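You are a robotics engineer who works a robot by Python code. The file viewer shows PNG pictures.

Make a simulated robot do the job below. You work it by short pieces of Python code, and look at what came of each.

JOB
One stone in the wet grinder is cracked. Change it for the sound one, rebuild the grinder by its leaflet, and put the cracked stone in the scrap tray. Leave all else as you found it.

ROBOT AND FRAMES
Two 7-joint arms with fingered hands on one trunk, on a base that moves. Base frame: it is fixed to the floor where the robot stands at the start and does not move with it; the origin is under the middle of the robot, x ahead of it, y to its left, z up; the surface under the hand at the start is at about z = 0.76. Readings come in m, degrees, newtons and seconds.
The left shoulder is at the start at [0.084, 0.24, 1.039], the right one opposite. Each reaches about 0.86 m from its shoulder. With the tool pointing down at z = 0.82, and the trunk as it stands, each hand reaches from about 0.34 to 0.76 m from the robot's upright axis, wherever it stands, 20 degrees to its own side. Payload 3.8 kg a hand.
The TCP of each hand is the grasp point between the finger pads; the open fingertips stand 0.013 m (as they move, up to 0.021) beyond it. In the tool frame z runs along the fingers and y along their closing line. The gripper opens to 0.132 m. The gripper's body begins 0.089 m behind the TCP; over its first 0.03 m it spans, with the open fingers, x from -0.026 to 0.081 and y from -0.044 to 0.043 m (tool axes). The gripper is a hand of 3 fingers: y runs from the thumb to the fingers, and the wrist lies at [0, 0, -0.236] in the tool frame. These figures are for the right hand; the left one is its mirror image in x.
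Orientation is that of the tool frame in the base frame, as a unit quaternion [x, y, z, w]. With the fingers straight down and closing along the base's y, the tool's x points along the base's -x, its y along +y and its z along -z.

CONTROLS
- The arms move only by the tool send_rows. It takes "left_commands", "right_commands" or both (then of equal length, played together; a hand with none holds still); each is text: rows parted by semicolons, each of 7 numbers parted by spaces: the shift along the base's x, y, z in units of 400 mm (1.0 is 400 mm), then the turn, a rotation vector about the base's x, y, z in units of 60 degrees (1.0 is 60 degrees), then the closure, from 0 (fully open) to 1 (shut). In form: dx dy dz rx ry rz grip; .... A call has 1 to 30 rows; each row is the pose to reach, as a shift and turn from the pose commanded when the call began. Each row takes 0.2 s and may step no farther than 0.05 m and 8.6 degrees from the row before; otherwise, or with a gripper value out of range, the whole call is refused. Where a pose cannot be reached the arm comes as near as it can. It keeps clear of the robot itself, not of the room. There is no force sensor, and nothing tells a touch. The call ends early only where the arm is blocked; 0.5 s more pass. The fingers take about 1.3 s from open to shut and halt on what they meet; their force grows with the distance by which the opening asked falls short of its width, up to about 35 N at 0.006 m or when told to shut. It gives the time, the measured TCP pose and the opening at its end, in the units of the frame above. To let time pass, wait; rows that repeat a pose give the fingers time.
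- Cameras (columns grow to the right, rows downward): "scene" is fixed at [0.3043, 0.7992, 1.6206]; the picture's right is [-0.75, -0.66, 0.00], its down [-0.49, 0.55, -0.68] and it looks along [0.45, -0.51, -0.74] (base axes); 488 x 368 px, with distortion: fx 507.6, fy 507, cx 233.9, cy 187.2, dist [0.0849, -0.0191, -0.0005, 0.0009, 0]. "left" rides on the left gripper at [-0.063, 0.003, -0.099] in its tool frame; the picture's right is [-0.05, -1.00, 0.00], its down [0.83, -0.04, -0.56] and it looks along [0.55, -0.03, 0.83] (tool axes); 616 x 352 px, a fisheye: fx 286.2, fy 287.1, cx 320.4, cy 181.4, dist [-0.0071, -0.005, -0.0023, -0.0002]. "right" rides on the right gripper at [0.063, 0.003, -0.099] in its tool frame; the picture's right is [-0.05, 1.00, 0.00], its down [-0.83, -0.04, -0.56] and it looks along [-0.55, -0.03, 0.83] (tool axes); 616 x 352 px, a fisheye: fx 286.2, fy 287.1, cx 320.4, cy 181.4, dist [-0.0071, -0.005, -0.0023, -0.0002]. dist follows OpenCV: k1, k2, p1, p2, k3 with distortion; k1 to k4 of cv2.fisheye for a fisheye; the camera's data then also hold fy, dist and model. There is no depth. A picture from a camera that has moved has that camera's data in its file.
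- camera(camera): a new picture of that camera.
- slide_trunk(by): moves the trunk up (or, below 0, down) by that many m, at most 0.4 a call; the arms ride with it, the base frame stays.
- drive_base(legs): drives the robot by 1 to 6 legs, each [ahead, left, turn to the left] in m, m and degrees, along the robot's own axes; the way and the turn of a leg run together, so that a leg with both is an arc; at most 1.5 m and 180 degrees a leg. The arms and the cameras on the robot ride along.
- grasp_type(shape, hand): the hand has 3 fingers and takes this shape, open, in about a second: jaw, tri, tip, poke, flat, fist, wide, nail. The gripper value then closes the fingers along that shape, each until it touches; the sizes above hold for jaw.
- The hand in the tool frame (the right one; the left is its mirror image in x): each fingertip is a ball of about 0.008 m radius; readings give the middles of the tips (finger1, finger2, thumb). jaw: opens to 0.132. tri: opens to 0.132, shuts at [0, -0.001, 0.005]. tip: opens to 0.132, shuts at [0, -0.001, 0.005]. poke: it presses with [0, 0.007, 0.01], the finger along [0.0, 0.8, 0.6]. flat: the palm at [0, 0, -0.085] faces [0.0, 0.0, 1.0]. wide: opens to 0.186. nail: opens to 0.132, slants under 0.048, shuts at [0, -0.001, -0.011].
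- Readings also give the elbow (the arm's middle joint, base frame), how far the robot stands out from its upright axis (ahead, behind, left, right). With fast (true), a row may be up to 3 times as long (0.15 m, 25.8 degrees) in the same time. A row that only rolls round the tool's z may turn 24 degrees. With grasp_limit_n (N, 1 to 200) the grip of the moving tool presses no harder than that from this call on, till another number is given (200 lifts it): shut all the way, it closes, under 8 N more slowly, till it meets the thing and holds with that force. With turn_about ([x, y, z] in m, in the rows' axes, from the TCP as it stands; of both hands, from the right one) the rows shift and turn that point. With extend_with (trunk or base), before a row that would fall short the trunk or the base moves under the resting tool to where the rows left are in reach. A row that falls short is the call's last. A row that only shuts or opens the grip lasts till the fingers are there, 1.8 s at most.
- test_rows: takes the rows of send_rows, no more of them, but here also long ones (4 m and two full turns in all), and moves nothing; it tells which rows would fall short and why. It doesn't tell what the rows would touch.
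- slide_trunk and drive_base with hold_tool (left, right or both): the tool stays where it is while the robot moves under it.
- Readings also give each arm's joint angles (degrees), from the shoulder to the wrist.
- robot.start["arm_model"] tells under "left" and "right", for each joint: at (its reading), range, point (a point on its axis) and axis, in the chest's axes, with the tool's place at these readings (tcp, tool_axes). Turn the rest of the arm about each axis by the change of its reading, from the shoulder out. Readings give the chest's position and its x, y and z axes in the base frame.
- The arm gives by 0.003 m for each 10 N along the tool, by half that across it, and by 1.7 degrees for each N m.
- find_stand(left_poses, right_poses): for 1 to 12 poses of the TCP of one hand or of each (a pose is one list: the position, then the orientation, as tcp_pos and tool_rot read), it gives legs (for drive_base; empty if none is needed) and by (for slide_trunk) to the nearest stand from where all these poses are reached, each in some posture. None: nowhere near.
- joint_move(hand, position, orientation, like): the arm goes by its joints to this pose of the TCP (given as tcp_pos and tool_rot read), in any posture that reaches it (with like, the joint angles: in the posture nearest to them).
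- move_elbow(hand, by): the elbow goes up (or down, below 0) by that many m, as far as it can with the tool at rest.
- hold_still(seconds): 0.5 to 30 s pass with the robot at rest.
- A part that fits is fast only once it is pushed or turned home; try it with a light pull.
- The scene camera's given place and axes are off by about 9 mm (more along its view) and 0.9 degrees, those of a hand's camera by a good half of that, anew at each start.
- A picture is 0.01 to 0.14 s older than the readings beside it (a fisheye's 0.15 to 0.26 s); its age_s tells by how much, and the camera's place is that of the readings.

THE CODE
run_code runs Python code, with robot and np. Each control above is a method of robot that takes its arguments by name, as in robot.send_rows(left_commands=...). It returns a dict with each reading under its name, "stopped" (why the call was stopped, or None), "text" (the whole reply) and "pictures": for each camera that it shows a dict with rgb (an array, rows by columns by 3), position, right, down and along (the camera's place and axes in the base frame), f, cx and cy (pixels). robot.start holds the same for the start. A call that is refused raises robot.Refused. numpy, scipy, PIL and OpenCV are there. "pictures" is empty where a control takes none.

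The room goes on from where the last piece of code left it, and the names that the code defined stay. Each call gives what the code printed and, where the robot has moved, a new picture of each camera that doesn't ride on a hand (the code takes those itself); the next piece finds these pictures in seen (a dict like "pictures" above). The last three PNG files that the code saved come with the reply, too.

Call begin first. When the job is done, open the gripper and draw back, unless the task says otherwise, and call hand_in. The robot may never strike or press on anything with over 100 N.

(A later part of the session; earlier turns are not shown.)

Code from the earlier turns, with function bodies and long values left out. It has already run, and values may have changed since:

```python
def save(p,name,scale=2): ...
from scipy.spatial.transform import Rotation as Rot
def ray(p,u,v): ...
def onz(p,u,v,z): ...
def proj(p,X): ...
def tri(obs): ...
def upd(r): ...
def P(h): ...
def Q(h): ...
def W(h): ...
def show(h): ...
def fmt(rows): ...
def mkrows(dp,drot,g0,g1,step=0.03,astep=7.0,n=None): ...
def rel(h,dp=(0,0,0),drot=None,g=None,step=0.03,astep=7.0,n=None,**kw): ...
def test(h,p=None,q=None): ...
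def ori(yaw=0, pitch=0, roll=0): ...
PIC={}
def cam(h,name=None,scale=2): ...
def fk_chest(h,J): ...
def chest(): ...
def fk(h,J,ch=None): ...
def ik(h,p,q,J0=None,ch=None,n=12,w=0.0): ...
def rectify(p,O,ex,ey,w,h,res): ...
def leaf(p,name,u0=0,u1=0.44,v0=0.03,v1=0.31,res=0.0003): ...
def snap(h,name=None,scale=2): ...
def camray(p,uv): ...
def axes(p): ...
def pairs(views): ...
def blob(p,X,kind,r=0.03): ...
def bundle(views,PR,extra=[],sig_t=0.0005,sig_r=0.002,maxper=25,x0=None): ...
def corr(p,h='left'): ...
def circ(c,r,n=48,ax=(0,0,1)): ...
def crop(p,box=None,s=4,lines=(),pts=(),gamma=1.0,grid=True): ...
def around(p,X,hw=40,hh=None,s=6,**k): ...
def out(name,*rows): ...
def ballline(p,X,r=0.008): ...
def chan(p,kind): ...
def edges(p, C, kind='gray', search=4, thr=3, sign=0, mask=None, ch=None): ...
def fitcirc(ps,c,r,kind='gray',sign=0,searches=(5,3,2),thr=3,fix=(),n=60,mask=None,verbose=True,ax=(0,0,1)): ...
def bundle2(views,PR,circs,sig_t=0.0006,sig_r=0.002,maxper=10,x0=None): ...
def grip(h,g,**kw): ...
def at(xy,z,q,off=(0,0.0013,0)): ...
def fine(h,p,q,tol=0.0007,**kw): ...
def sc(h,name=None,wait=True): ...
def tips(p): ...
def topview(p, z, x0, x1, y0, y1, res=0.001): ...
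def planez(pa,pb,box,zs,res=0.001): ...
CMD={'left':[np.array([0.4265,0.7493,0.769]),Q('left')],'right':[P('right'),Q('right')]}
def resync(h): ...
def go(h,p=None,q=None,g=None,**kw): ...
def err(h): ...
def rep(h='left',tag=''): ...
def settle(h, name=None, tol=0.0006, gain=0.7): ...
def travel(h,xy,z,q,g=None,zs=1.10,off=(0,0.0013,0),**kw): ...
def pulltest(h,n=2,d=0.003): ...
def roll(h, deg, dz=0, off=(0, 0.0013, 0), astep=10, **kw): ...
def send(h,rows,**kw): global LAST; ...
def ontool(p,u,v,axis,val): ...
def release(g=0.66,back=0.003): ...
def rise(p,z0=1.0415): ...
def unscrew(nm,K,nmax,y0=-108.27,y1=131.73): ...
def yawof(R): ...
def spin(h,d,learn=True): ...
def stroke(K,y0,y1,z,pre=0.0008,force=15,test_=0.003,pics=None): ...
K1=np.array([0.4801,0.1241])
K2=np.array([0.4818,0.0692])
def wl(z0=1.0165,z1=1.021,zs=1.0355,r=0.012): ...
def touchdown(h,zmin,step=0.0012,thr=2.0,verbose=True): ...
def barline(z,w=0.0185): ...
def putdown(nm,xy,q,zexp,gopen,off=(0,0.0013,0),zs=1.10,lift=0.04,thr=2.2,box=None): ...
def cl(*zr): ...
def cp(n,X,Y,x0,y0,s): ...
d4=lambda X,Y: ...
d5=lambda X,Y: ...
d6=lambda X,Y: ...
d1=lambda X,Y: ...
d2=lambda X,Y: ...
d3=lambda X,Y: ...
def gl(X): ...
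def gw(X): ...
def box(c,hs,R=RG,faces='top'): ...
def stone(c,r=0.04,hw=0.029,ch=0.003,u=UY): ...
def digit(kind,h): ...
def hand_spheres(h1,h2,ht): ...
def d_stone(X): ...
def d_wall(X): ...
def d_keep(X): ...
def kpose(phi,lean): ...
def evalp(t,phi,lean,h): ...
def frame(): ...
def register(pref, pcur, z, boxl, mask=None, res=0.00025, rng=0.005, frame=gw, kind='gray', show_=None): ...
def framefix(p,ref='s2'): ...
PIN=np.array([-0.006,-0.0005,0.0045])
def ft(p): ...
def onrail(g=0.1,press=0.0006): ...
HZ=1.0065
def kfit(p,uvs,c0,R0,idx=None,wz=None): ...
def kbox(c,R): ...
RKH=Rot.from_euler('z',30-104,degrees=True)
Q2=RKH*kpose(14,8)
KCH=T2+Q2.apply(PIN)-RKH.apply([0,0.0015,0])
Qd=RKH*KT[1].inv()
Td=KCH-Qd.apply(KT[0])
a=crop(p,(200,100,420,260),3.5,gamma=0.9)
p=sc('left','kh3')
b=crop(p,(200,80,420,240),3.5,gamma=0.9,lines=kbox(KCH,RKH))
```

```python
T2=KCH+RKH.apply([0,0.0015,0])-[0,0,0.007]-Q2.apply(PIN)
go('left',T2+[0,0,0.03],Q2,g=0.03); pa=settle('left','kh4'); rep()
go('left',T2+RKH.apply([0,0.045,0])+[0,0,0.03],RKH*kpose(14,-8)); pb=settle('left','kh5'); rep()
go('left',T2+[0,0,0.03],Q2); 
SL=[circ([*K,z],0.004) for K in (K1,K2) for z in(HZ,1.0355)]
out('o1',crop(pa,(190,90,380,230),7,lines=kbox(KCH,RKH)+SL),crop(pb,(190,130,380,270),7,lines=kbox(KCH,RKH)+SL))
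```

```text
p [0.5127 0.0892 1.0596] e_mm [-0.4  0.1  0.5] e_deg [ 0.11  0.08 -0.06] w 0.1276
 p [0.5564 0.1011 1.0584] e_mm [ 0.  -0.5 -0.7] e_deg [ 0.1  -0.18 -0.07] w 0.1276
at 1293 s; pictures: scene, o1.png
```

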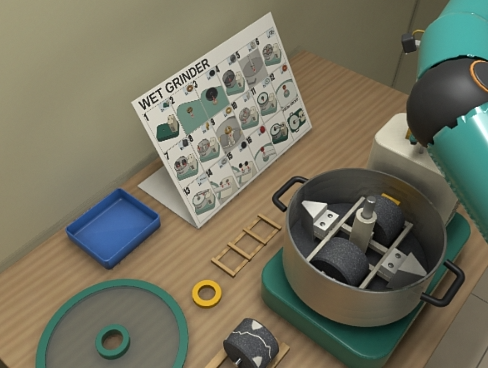

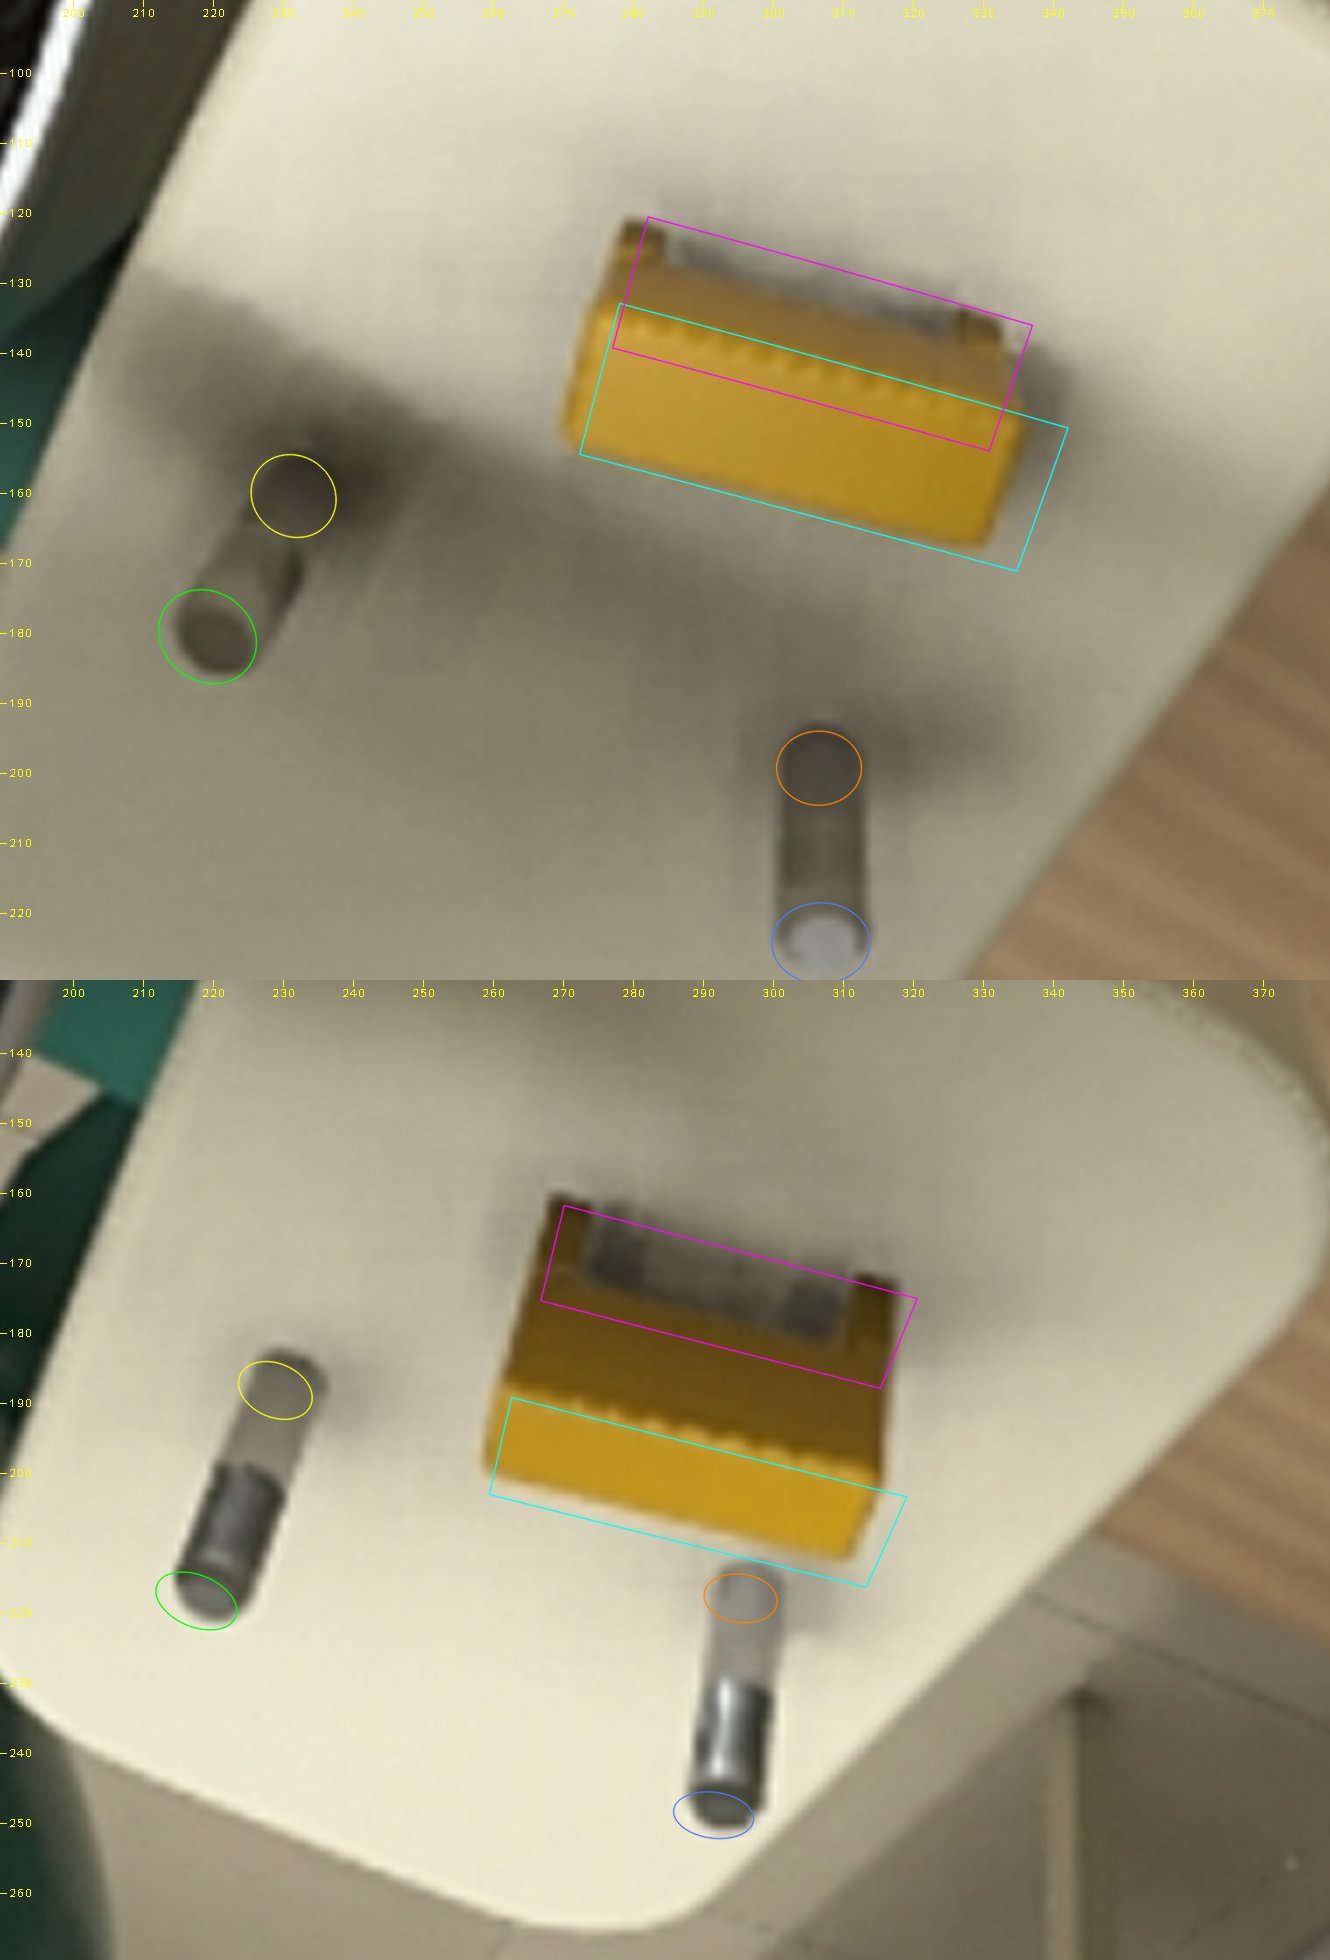

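```python
obs=[[(274.7,132.7),(261,187)],[(336.3,148),(316,200.2)],[(330.3,168),(311,212.7)],[(269.3,153),(258.4,200)],[(278.7,120.5),(268.2,159.8)],[(332.7,134.7),(318,172.3)],[(220.3,181),(220,218.3)],[(307,224.3),(293,248.3)]]
Xs=[]
for o in obs:
    X,r=tri([(p_,*uv) for p_,uv in zip((pa,pb),o)]); Xs.append(X); print(X.round(4),(r*1000).round(1))
Xs=np.array(Xs); KC2=Xs[:4].mean(0); ax=(Xs[1]+Xs[2]-Xs[0]-Xs[3])/2; ang=np.degrees(np.arctan2(ax[1],ax[0])); print(KC2,np.linalg.norm(ax),ang)
S1=Xs[6]
RK2=Rot.from_euler('z',ang,degrees=True); Q2=RK2*kpose(14,8)
T2=KC2+RK2.apply([0,0.0015,0])-[0,0,0.007]-Q2.apply(PIN)
print(T2,'stud in tool',Q2.inv().apply([S1[0],S1[1],T2[2]-0.008]-T2))
```

```text
[0.5172 0.1105 1.0299] [0.2 0.2]
[0.5273 0.079  1.0303] [0.5 0.5]
[0.5161 0.0754 1.0301] [0.3 0.3]
[0.506  0.1073 1.0295] [0.4 0.4]
[0.5169 0.1108 1.0034] [0.2 0.2]
[0.5268 0.0784 1.0034] [0.3 0.3]
[0.4798 0.123  1.0346] [0.5 0.5]
[0.4811 0.0681 1.034 ] [0.4 0.4]
[0.5167 0.0931 1.03  ] 0.03329197835654361 -72.32159981107922
[0.5122 0.0906 1.0266] stud in tool [0.0114 0.0447 0.005 ]
at 1293 s; pictures: none, as the robot has not moved
```

```python
T2=KC2+RK2.apply([0.004,0.0013,0])-[0,0,0.0065]-Q2.apply(PIN)
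print(T2,'stud in tool',Q2.inv().apply([S1[0],S1[1],T2[2]-0.008]-T2))
go('left',T2+[0,0,0.012],Q2); settle('left'); go('left',T2,Q2,step=0.006); p=settle('left','ki0'); rep(); ft(p)
L2=kbox(KC2,RK2)
pin=[p['tcp']+p['rot'].apply(v) for v in([-0.012,0.0275,0.005],[0,-0.0205,0.004],[0.012,0.06,0.005])]
bl=sum([(lambda b:b if isinstance(b,list) else [b])(ballline(p,x)) for x in pin],[])
out('o1',crop(p,(140,100,420,280),5,lines=L2+bl))
```

```text
[0.5132 0.0867 1.0271] stud in tool [0.0102 0.0486 0.005 ]
 p [0.5124 0.086  1.0271] e_mm [-0.8 -0.8 -0. ] e_deg [-0.07 -0.03 -0.15] w 0.1276
[[-0.012, 0.0715, 0.0056], [0.012, 0.0721, 0.0043], [-0.0006, -0.0733, 0.0045]]
at 1298 s; pictures: scene, o1.png
```

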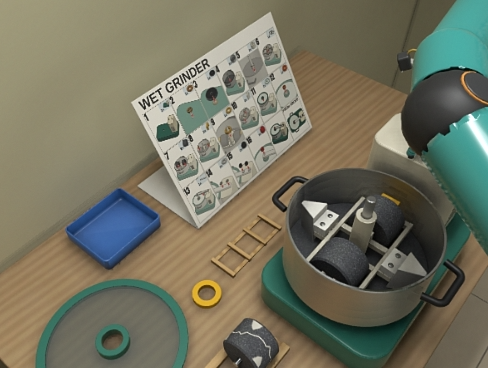

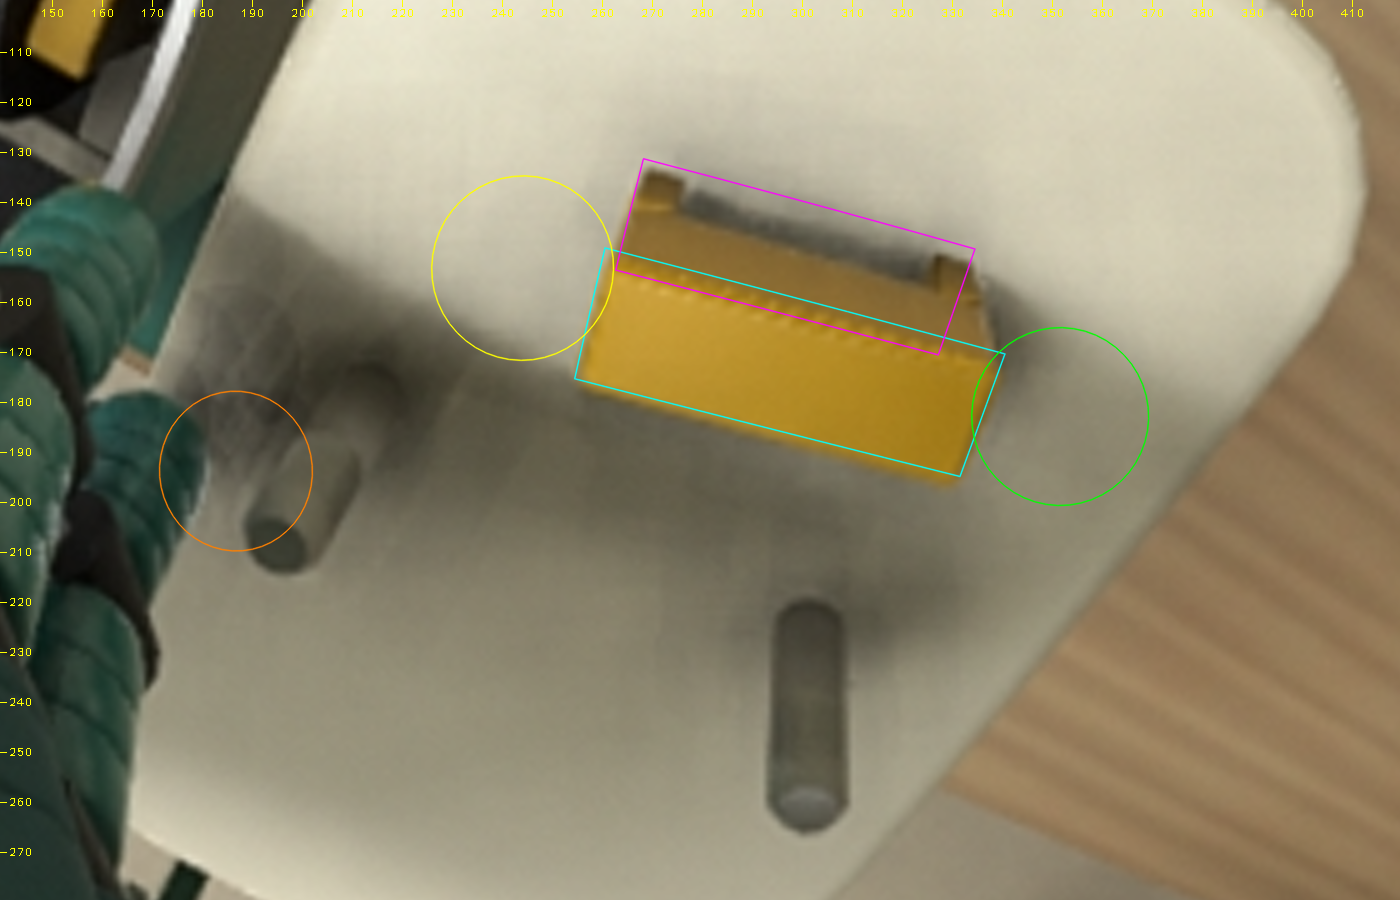

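```python
r=grip('left',1.0,grasp_limit_n=6); print(np.round(r['left_fingertips'],4).tolist()); p=sc('left','ki1'); rep(); ft(p); p=sc('left','ki1'); ft(p)
out('o1',crop(p,(140,100,420,280),5,lines=L2))
```

```text
[[-0.0125, 0.0041, 0.0056], [0.012, 0.0574, 0.0049], [-0.0006, -0.0414, 0.0041]]
 p [0.5122 0.0871 1.0261] e_mm [-1.   0.3 -0.9] e_deg [ 0.09 -0.01 -0.14] w 0.0562
[[-0.0125, 0.0041, 0.0056], [0.0119, 0.0578, 0.0068], [-0.0006, -0.0414, 0.0041]]
[[-0.0125, 0.0041, 0.0056], [0.0119, 0.0578, 0.0068], [-0.0006, -0.0414, 0.0041]]
at 1304 s; pictures: scene, o1.png
```

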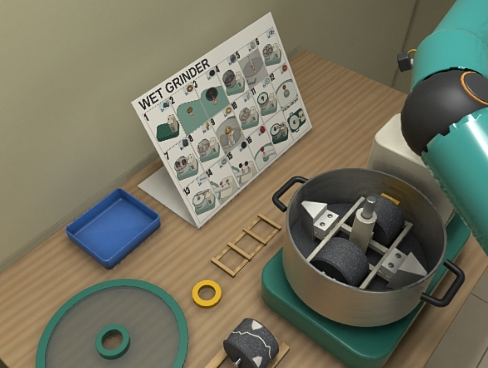

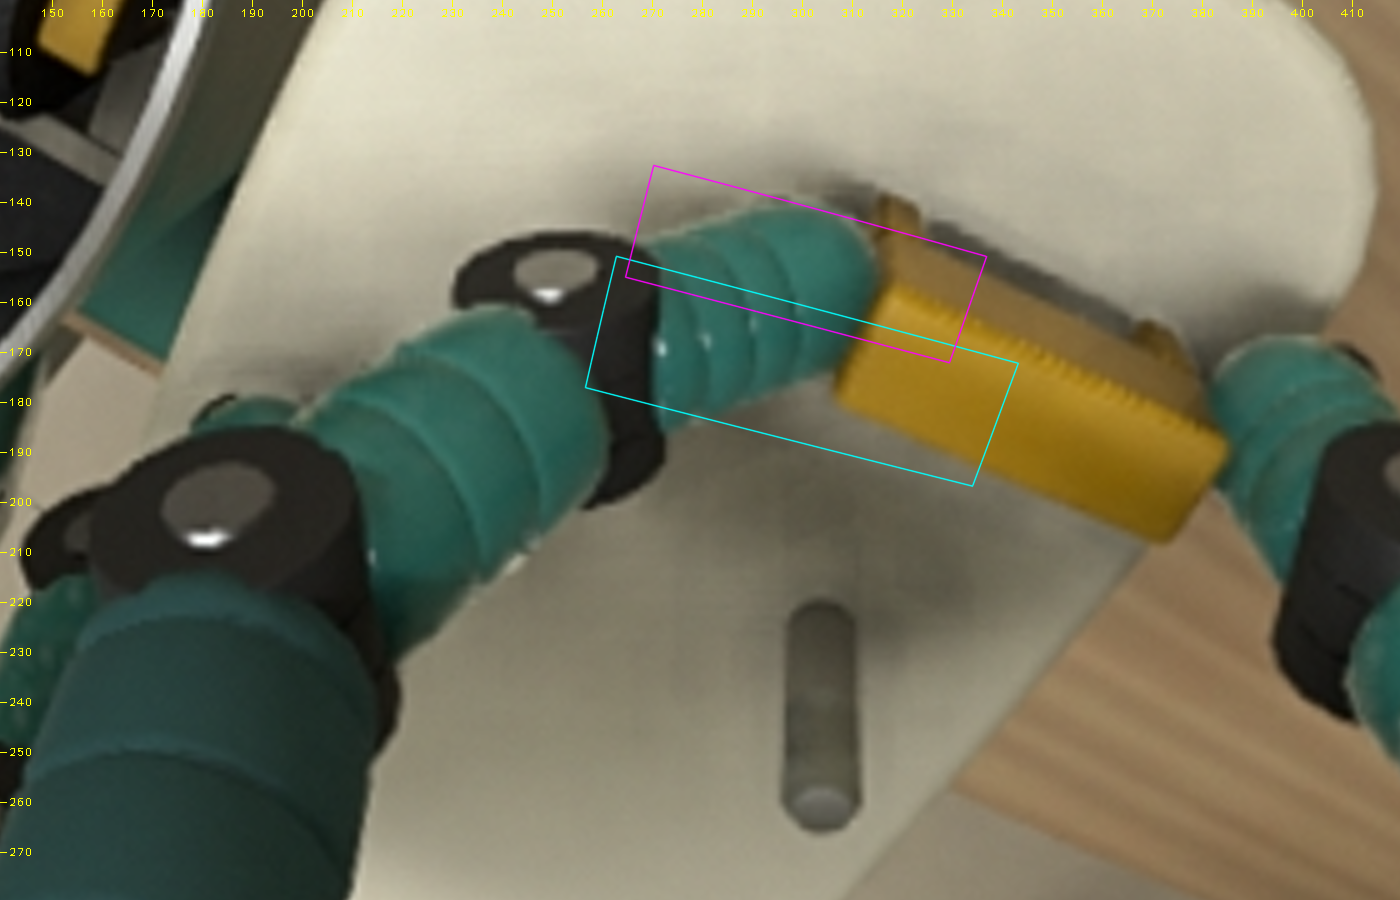

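```python
ty=Q2.apply([0,1,0]); ty[2]=0
rel('left',(0,0,0.0015)); p=sc('left'); rep(); ft(p)
ims=[]
for i in range(3):
    rel('left',ty*0.006,step=0.003); p=sc('left','kj%d'%i); rep(); ft(p); ims.append(crop(p,(170,100,420,260),3))
p=sc('left','kj3'); ft(p); ims.append(crop(p,(170,100,420,260),3))
out('o1',ims[:2],ims[2:])
```

```text
p [0.5123 0.0874 1.0268] e_mm [-0.9  0.7 -1.8] e_deg [ 0.08 -0.05 -0.15] w 0.0562
[[-0.0125, 0.0041, 0.0056], [0.0119, 0.0578, 0.0068], [-0.0006, -0.0414, 0.0041]]
 p [0.5098 0.0918 1.0284] e_mm [-0.3 -0.1 -0.2] e_deg [-0.04 -0.05 -0.  ] w 0.0552
[[-0.0125, 0.0041, 0.0056], [0.0117, 0.0537, 0.0063], [-0.0006, -0.0414, 0.0041]]
 p [0.5074 0.0952 1.027 ] e_mm [ 0.5 -1.8 -1.6] e_deg [-0.07 -0.07 -0.06] w 0.0524
[[-0.0125, 0.0041, 0.0056], [0.0124, 0.0489, 0.0058], [-0.0006, -0.0414, 0.0041]]
 p [0.5039 0.1021 1.0276] e_mm [ 0.1  0.  -1. ] e_deg [-0.06 -0.09 -0.06] w 0.0524
[[-0.0125, 0.0041, 0.0056], [0.0124, 0.0489, 0.0058], [-0.0006, -0.0414, 0.0041]]
[[-0.0125, 0.0041, 0.0056], [0.0124, 0.0489, 0.0058], [-0.0006, -0.0414, 0.0041]]
at 1310 s; pictures: scene, o1.png
```

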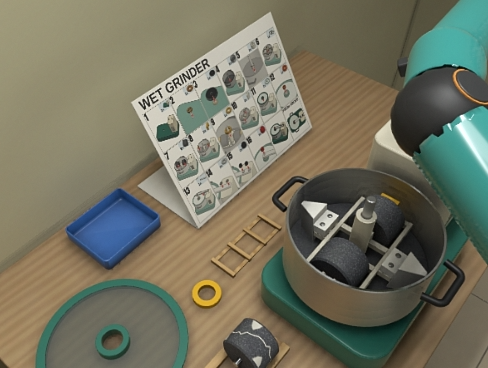

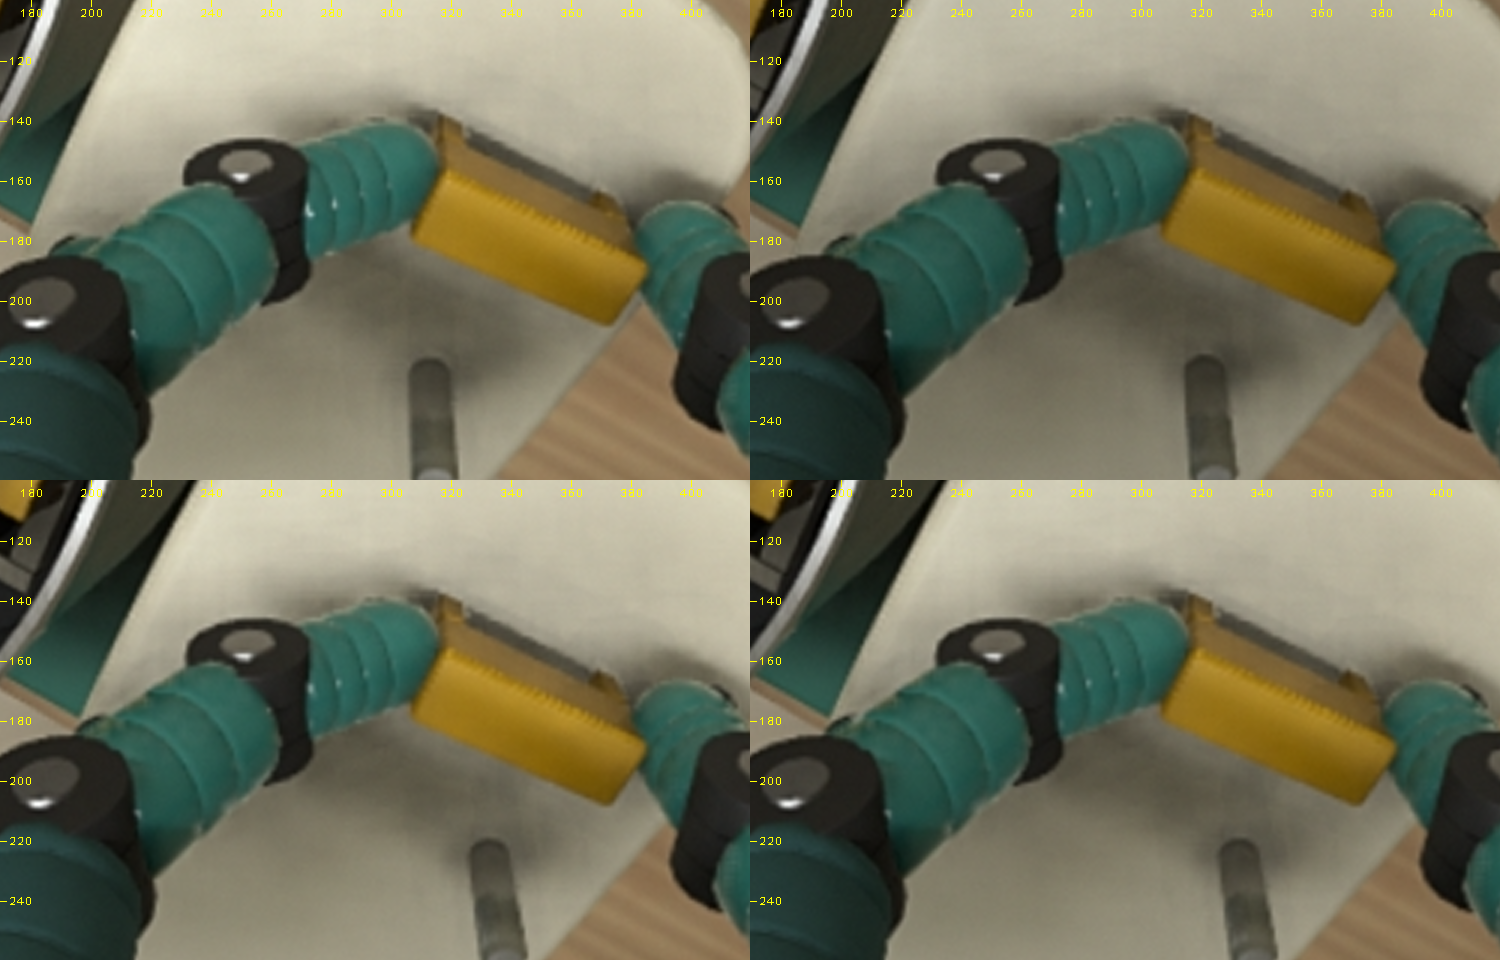

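```python
KP=np.array([[-0.0166,0.0059,0],[0.0166,0.0059,0],[0.0166,-0.0059,0],[-0.0166,-0.0059,0],[-0.017,0.0059,-0.0265],[0.017,0.0059,-0.0265]])
p=PIC['ki1']
c,R=kfit(p,[(317.3,156.7),(385.5,189.5),(372.5,208.7),(306.3,179.5),(316,137.3),(375,166)],KC2+Q2.apply([0,-0.023,0])*[1,1,0],RK2*Rot.from_euler('z',-9,degrees=True))
KT=(p['rot'].inv().apply(c-p['tcp']),p['rot'].inv()*R); print(KT[0],c,R.as_euler('zyx',degrees=True))
print('tips in keeper frame',[R.inv().apply(t-c).round(4) for t in tips(p)])
p=PIC['kj3']; print(p['tcp']+p['rot'].apply(KT[0]),(p['rot']*KT[1]).as_euler('zyx',degrees=True))
```

```text
res [ 0.7 -0.3  0.3 -1.  -0.4  0.8 -0.8  0.6  0.4  0.  -0.1 -0.2] d [-5.2  0.2 -1. ] [ 0.2 -1.5 -0.5]
[-0.003  -0.0174 -0.0019] [0.5235 0.0737 1.029 ] [-81.8547  -0.3905  -1.4551]
tips in keeper frame [array([-0.0239,  0.0012, -0.0062]), array([-0.0637, -0.042 , -0.0113]), array([ 0.0227,  0.0081, -0.0061])]
[0.5152 0.0887 1.0304] [-81.775   -0.4731  -1.6042]
at 1310 s; pictures: none, as the robot has not moved
```

```python
RK3=Rot.from_euler('z',-70,degrees=True); KC3=np.array([S1[0],S1[1],1.030])-RK3.apply([-0.047,-0.028,0]); print(KC3)
Qd=Rot.from_euler('z',11.8,degrees=True)*CMD['left'][1]; Td=KC3-Qd.apply(KT[0]); Td[2]=CMD['left'][0][2]+0.0005; print(Td)
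go('left',Td,Qd,step=0.003,astep=3); p=sc('left'); rep(); ft(p)
go('left',[Td[0],Td[1],1.0255]); p=sc('left','kj4'); rep(); a=crop(p,(170,100,420,260),3)
rel('left',(0,0,-0.001)); p=sc('left','kj4'); rep(); b=crop(p,(170,100,420,260),3)
out('o1',[a,b])
```

```text
[0.5222 0.0884 1.03  ]
[0.5084 0.0991 1.0291]
 p [0.5092 0.0987 1.0271] e_mm [ 0.8 -0.4 -1.9] e_deg [-0.07  0.03  0.25] w 0.0524
[[-0.0125, 0.0041, 0.0056], [0.0124, 0.0489, 0.0058], [-0.0006, -0.0414, 0.0041]]
 p [0.5092 0.0984 1.0258] e_mm [ 0.9 -0.8  0.3] e_deg [-0.14 -0.1   0.26] w 0.0529
 p [0.5093 0.0983 1.0256] e_mm [ 0.9 -0.8  1.1] e_deg [-0.15 -0.13  0.27] w 0.0527
at 1313 s; pictures: scene, o1.png
```

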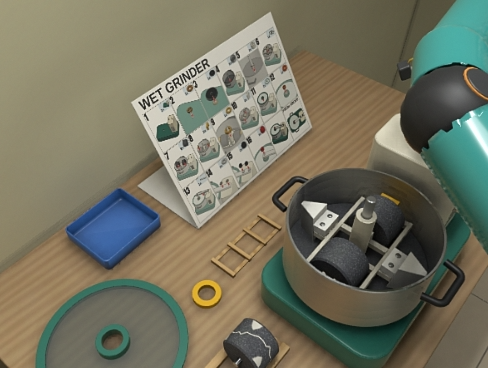

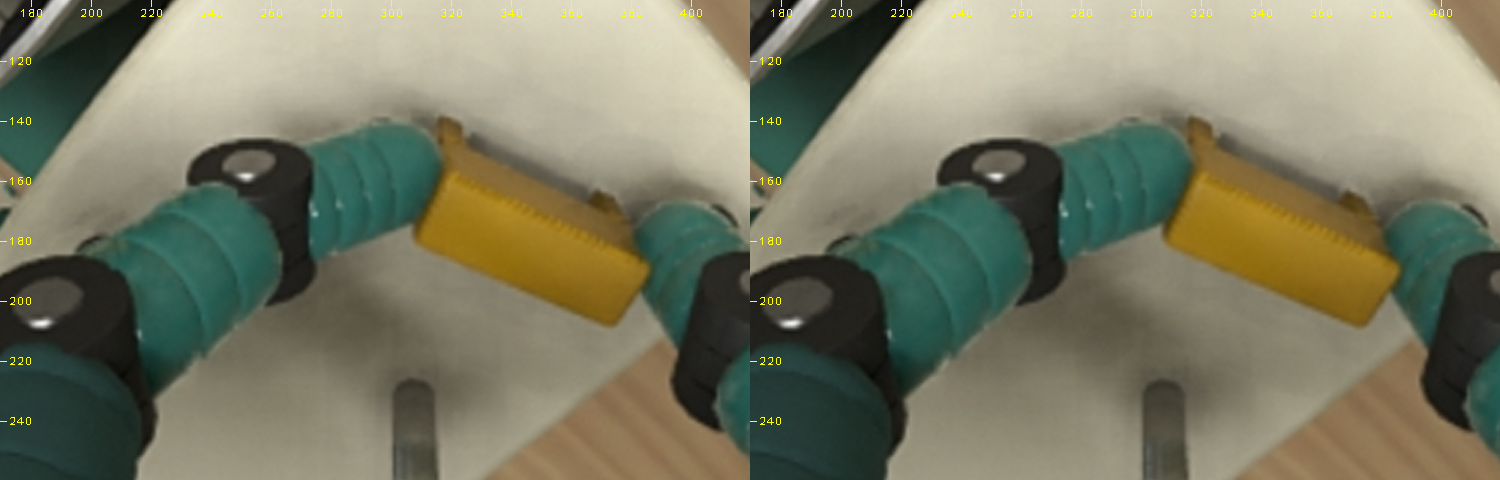

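```python
rel('left',(0,0,0.0005)); grip('left',0.25); p=sc('left','kj5'); rep(); ft(p); a=crop(p,(170,100,420,260),3)
rel('left',(0,0,0.03),step=0.008)
Q3=RK3*kpose(14,8); PIN3=np.array([-0.006,-0.0158,0.0045])
T3=KC3+RK3.apply([0,0.0013,0])-[0,0,0.0065]-Q3.apply(PIN3)
go('left',T3+RK3.apply([0,0.045,0])+[0,0,0.03],RK3*kpose(14,-8),g=0.1); pb=settle('left','kh7'); rep()
go('left',T3+[0,0,0.025],Q3); pa=settle('left','kh6'); rep()
out('o1',crop(pa,(210,90,400,230),7,lines=kbox(KC3,RK3)+SL),crop(pb,(210,130,400,270),7,lines=kbox(KC3,RK3)+SL))
```

```text
p [0.509  0.0984 1.0246] e_mm [ 0.6 -0.7 -0.4] e_deg [-0.12  0.11  0.3 ] w 0.1016
[[-0.012, 0.0569, 0.0049], [0.0125, 0.0578, 0.0061], [0.0004, -0.0579, 0.0041]]
 p [0.5513 0.114  1.0563] e_mm [-0.1  0.2 -0.4] e_deg [0.04 0.17 0.05] w 0.1191
 p [0.5087 0.0986 1.0518] e_mm [-0.5  0.2  0.2] e_deg [ 0.11 -0.27  0.08] w 0.1191
at 1322 s; pictures: scene, o1.png
```

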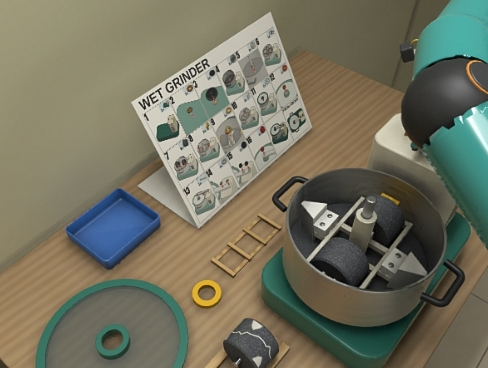

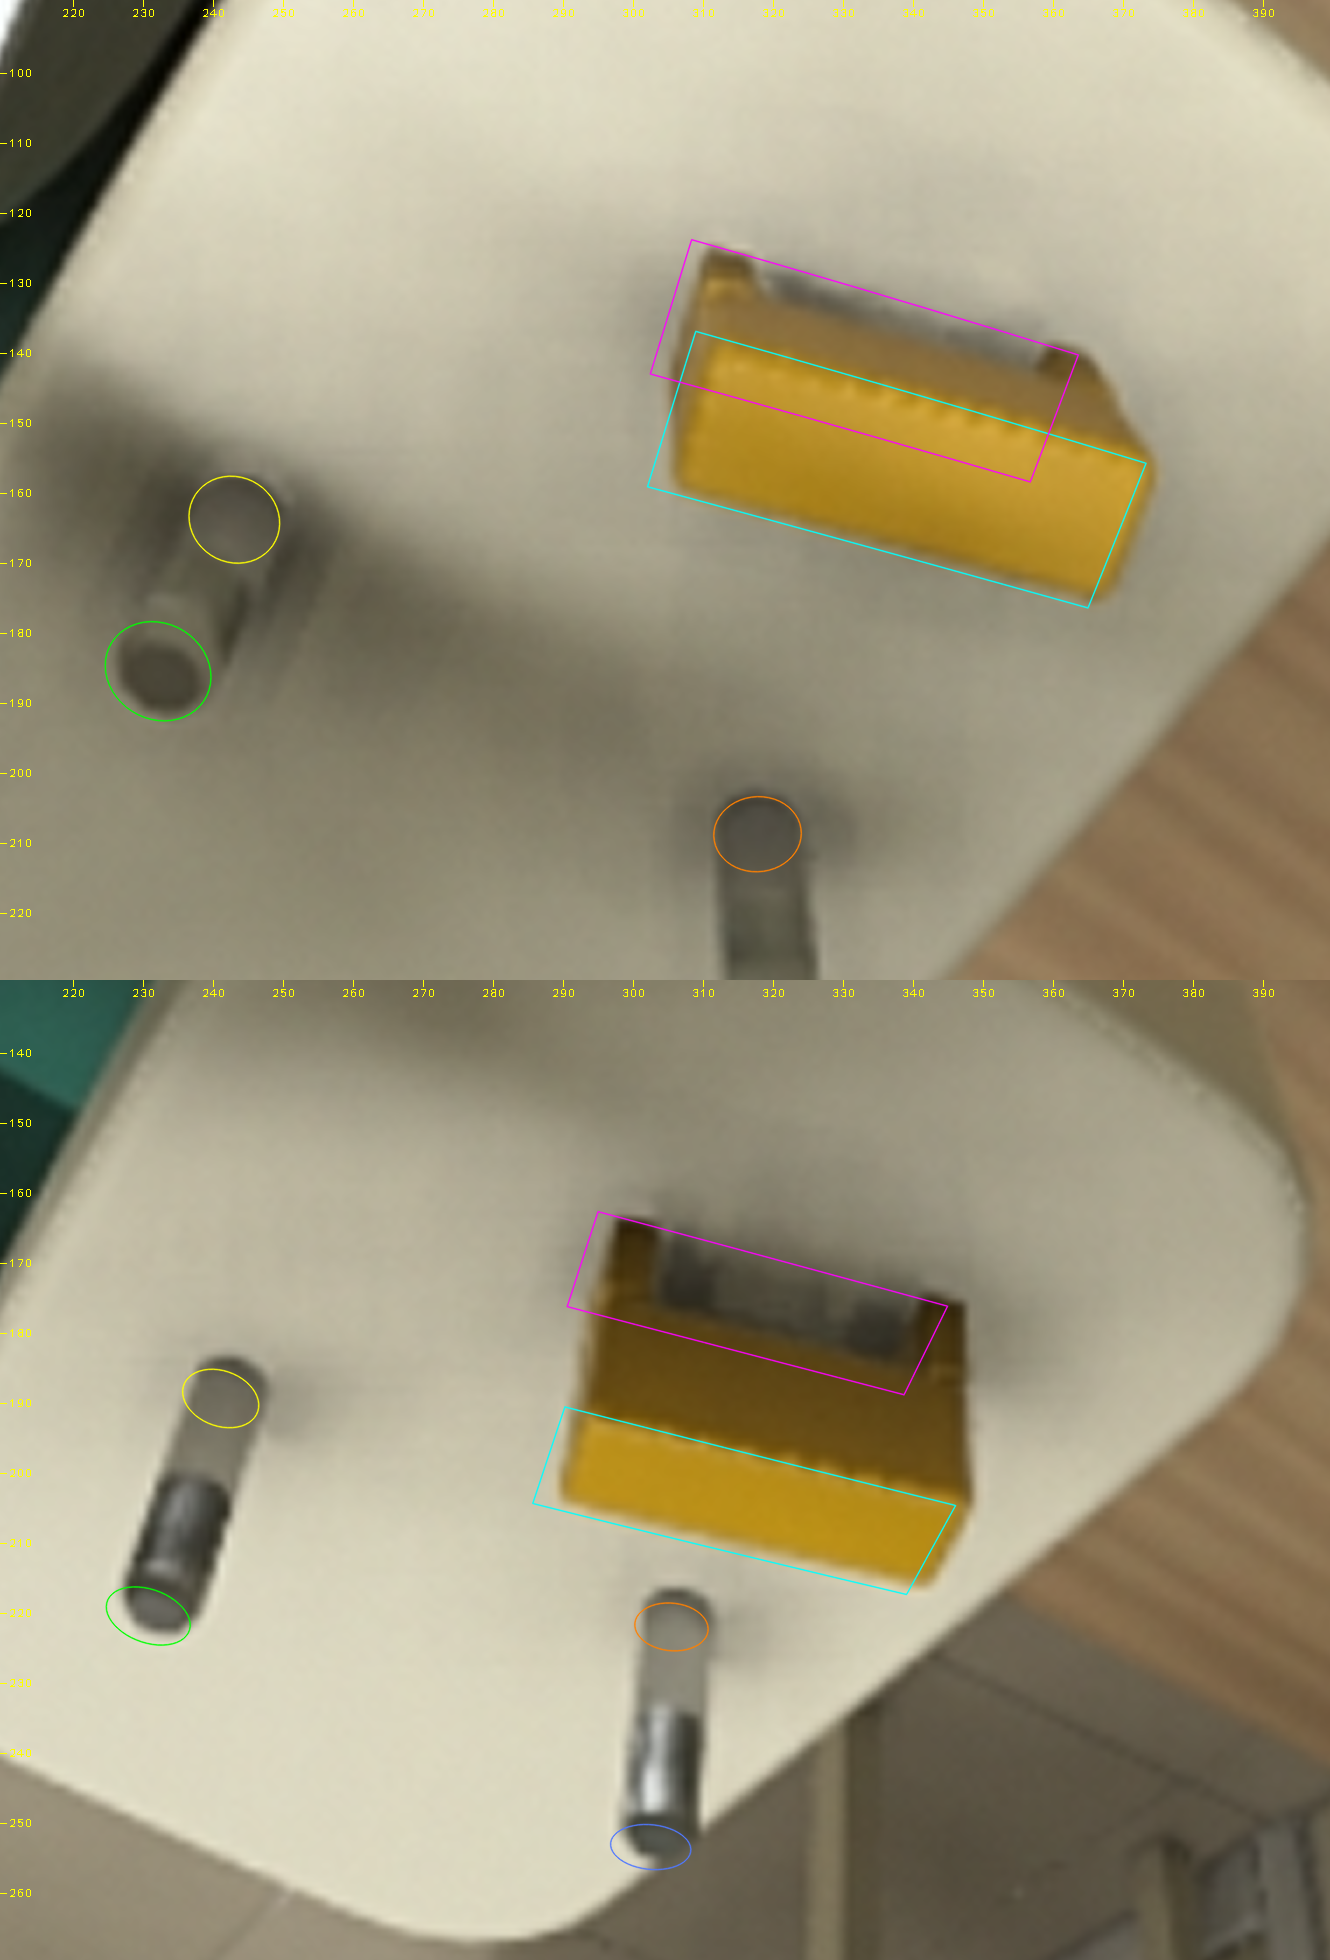

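```python
obs=[[(311,138),(293.3,191)],[(375,155.3),(349,204)],[(367.7,176),(342.3,216.5)],[(305.5,158.7),(289.3,203.7)],[(310.5,124.7),(297.7,163)],[(365,139.5),(347.7,175.7)],[(232.3,186.5),(232.3,219.7)]]
Xs=[]
for o in obs:
    X,r=tri([(p_,*uv) for p_,uv in zip((pa,pb),o)]); Xs.append(X); print(X.round(4),(r*1000).round(1))
Xs=np.array(Xs); KC3=Xs[:4].mean(0); ax=(Xs[1]+Xs[2]-Xs[0]-Xs[3])/2; ang=np.degrees(np.arctan2(ax[1],ax[0])); print(KC3,np.linalg.norm(ax),ang)
S1=Xs[6]
RK3=Rot.from_euler('z',ang,degrees=True); Q3=RK3*kpose(14.5,8)
T3=KC3+RK3.apply([0,0.0012,0])-[0,0,0.0065]-Q3.apply(PIN3)
print(T3,'stud in tool',Q3.inv().apply([S1[0],S1[1],T3[2]-0.008]-T3))
go('left',T3+[0,0,0.01],Q3); settle('left'); go('left',T3,Q3,step=0.006); p=settle('left','kk0'); rep(); ft(p)
L3=kbox(KC3,RK3)
pin=[p['tcp']+p['rot'].apply(v) for v in([-0.012,0.007,0.005],[0,-0.0385,0.004],[0.012,0.05,0.005])]
bl=sum([(lambda b:b if isinstance(b,list) else [b])(ballline(p,x)) for x in pin],[])
out('o1',crop(p,(160,100,440,280),5,lines=L3+bl))
```

```text
[0.5221 0.1048 1.0292] [0.3 0.3]
[0.5344 0.0731 1.029 ] [0.3 0.3]
[0.5232 0.0686 1.0288] [0.2 0.2]
[0.5117 0.1006 1.0291] [0.2 0.2]
[0.5222 0.1047 1.0032] [0.2 0.2]
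[0.5346 0.0734 1.0034] [0.5 0.5]
[0.4785 0.1232 1.0333] [0.4 0.4]
[0.5229 0.0868 1.029 ] 0.034021320170358534 -69.56484683005124
[0.5095 0.0965 1.0256] stud in tool [0.011  0.0399 0.0052]
 p [0.5098 0.0961 1.0266] e_mm [ 0.3 -0.4  1. ] e_deg [-0.18  0.07  0.13] w 0.1191
[[-0.0116, 0.0669, 0.0052], [0.0114, 0.0669, 0.007], [0.0004, -0.069, 0.0037]]
at 1325 s; pictures: scene, o1.png
```

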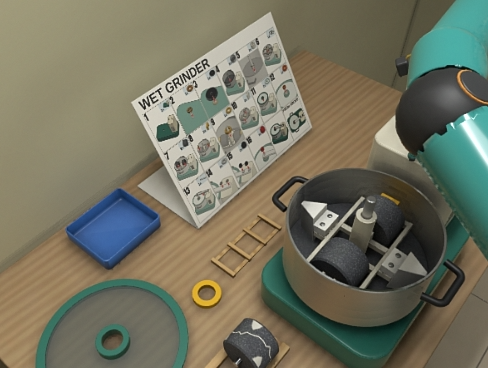

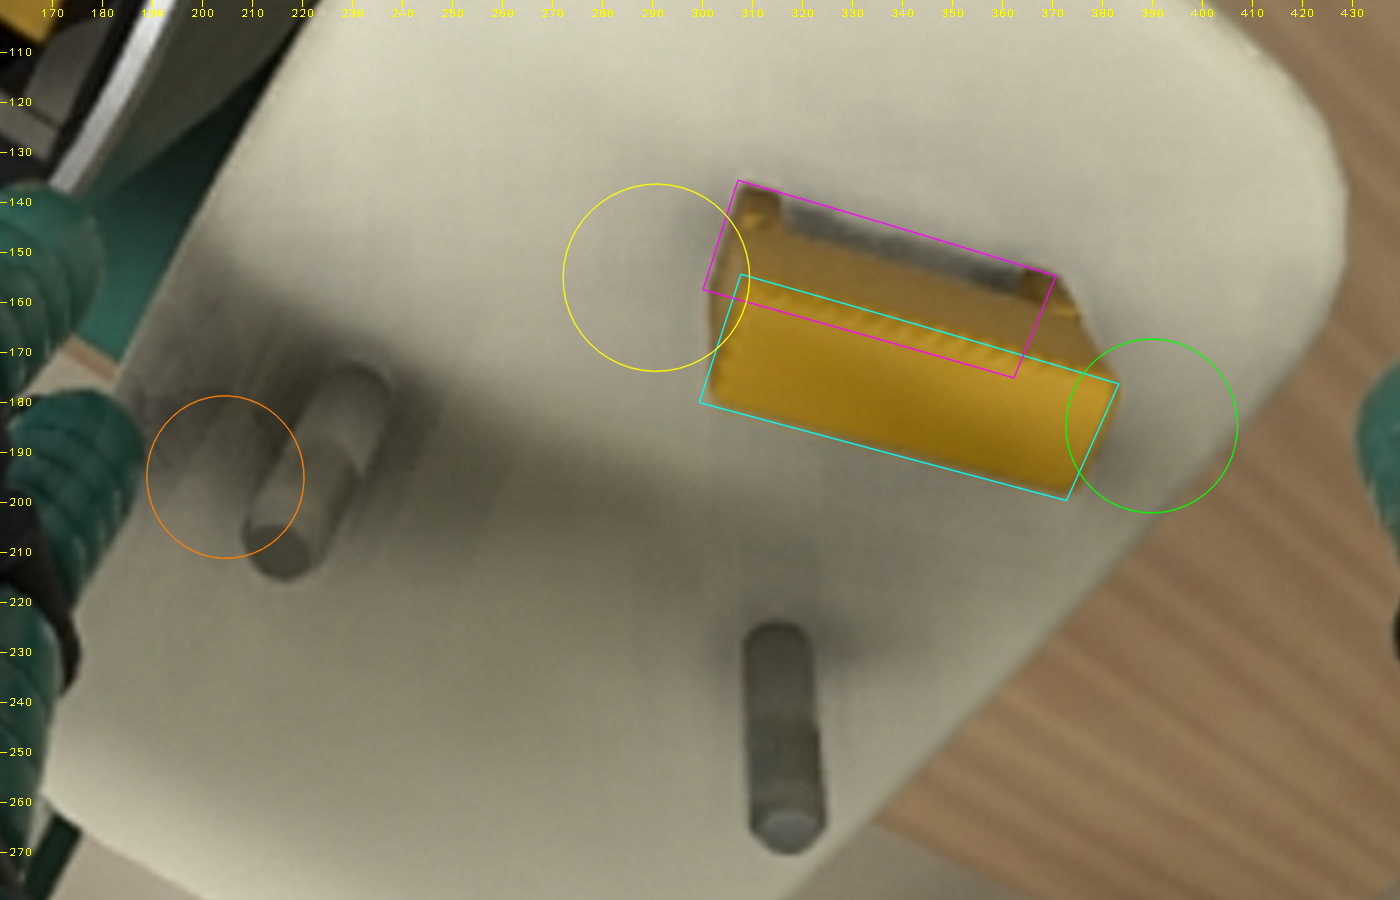

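```python
r=grip('left',1.0,grasp_limit_n=6); print(np.round(r['left_fingertips'],4).tolist()); p=sc('left','kk1'); rep(); ft(p); p=sc('left','kk1'); ft(p)
out('o1',crop(p,(160,100,440,280),5,lines=L3))
```

```text
[[-0.0128, 0.0183, 0.0049], [0.0108, 0.0498, 0.0055], [0.0003, -0.0275, 0.0033]]
 p [0.5094 0.0965 1.0266] e_mm [-0.1 -0.   1. ] e_deg [-0.19  0.14  0.12] w 0.044
[[-0.0128, 0.0183, 0.0049], [0.0108, 0.0498, 0.0055], [0.0003, -0.0275, 0.0033]]
[[-0.0128, 0.0183, 0.0049], [0.0108, 0.0498, 0.0055], [0.0003, -0.0275, 0.0033]]
at 1330 s; pictures: scene, o1.png
```

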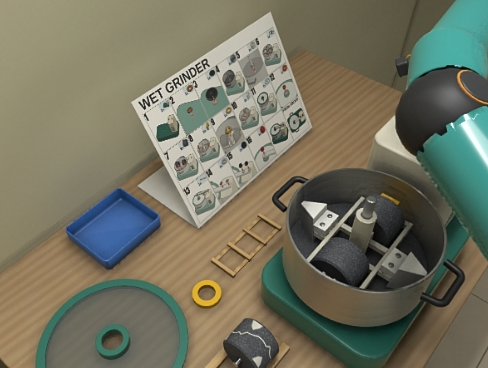

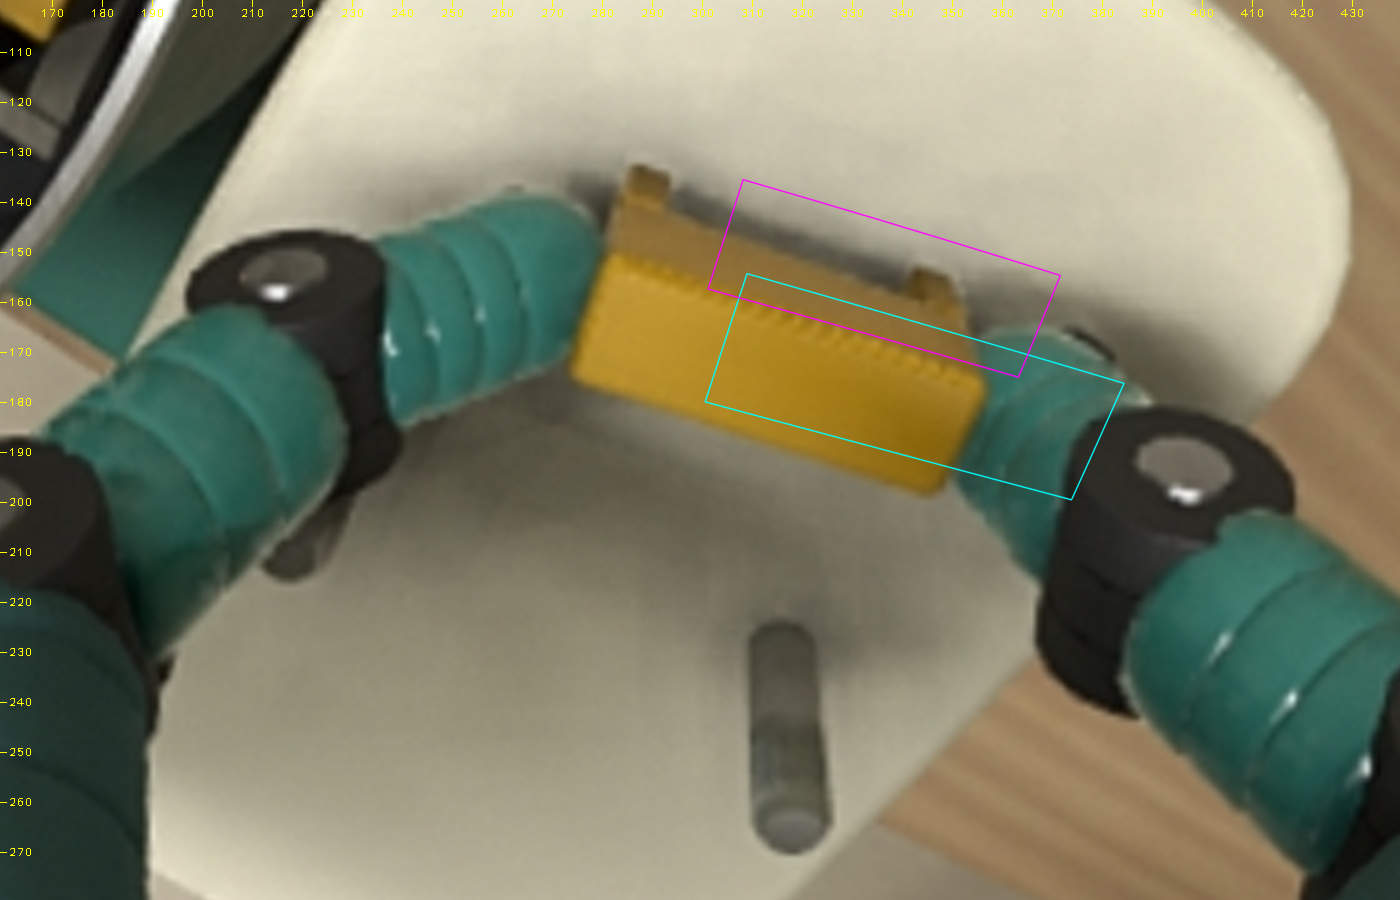

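```python
r=grip('left',1.0,grasp_limit_n=14); p=sc('left','kk2'); rep(); ft(p); a=crop(p,(200,100,420,260),3.5)
ty=Q3.apply([0,1,0]); ty[2]=0
rel('left',ty*0.014+[0,0,0.004]); p=sc('left','kk3'); rep(); ft(p)
rel('left',[0,0,0.006]); p=sc('left','kk3'); rep(); ft(p); b=crop(p,(200,100,420,260),3.5)
out('o1',[a,b],crop(p,(255,115,375,215),10))
```

```text
p [0.5091 0.0967 1.027 ] e_mm [-0.4  0.2  1.3] e_deg [-0.12  0.16  0.05] w 0.0412
[[-0.0118, 0.0196, 0.0061], [0.0117, 0.048, 0.0056], [-0.0002, -0.0243, 0.0034]]
 p [0.5003 0.108  1.0315] e_mm [-1.2  0.   1.8] e_deg [-0.14  0.14  0.08] w 0.0352
[[-0.0118, 0.0196, 0.0061], [0.0124, 0.0375, 0.0058], [-0.0003, -0.0238, 0.0032]]
 p [0.5006 0.1078 1.0367] e_mm [-0.9 -0.1  1. ] e_deg [-0.14  0.16  0.11] w 0.0352
[[-0.0118, 0.0196, 0.0061], [0.0124, 0.0375, 0.0058], [-0.0003, -0.0238, 0.0032]]
at 1333 s; pictures: scene, o1.png
```

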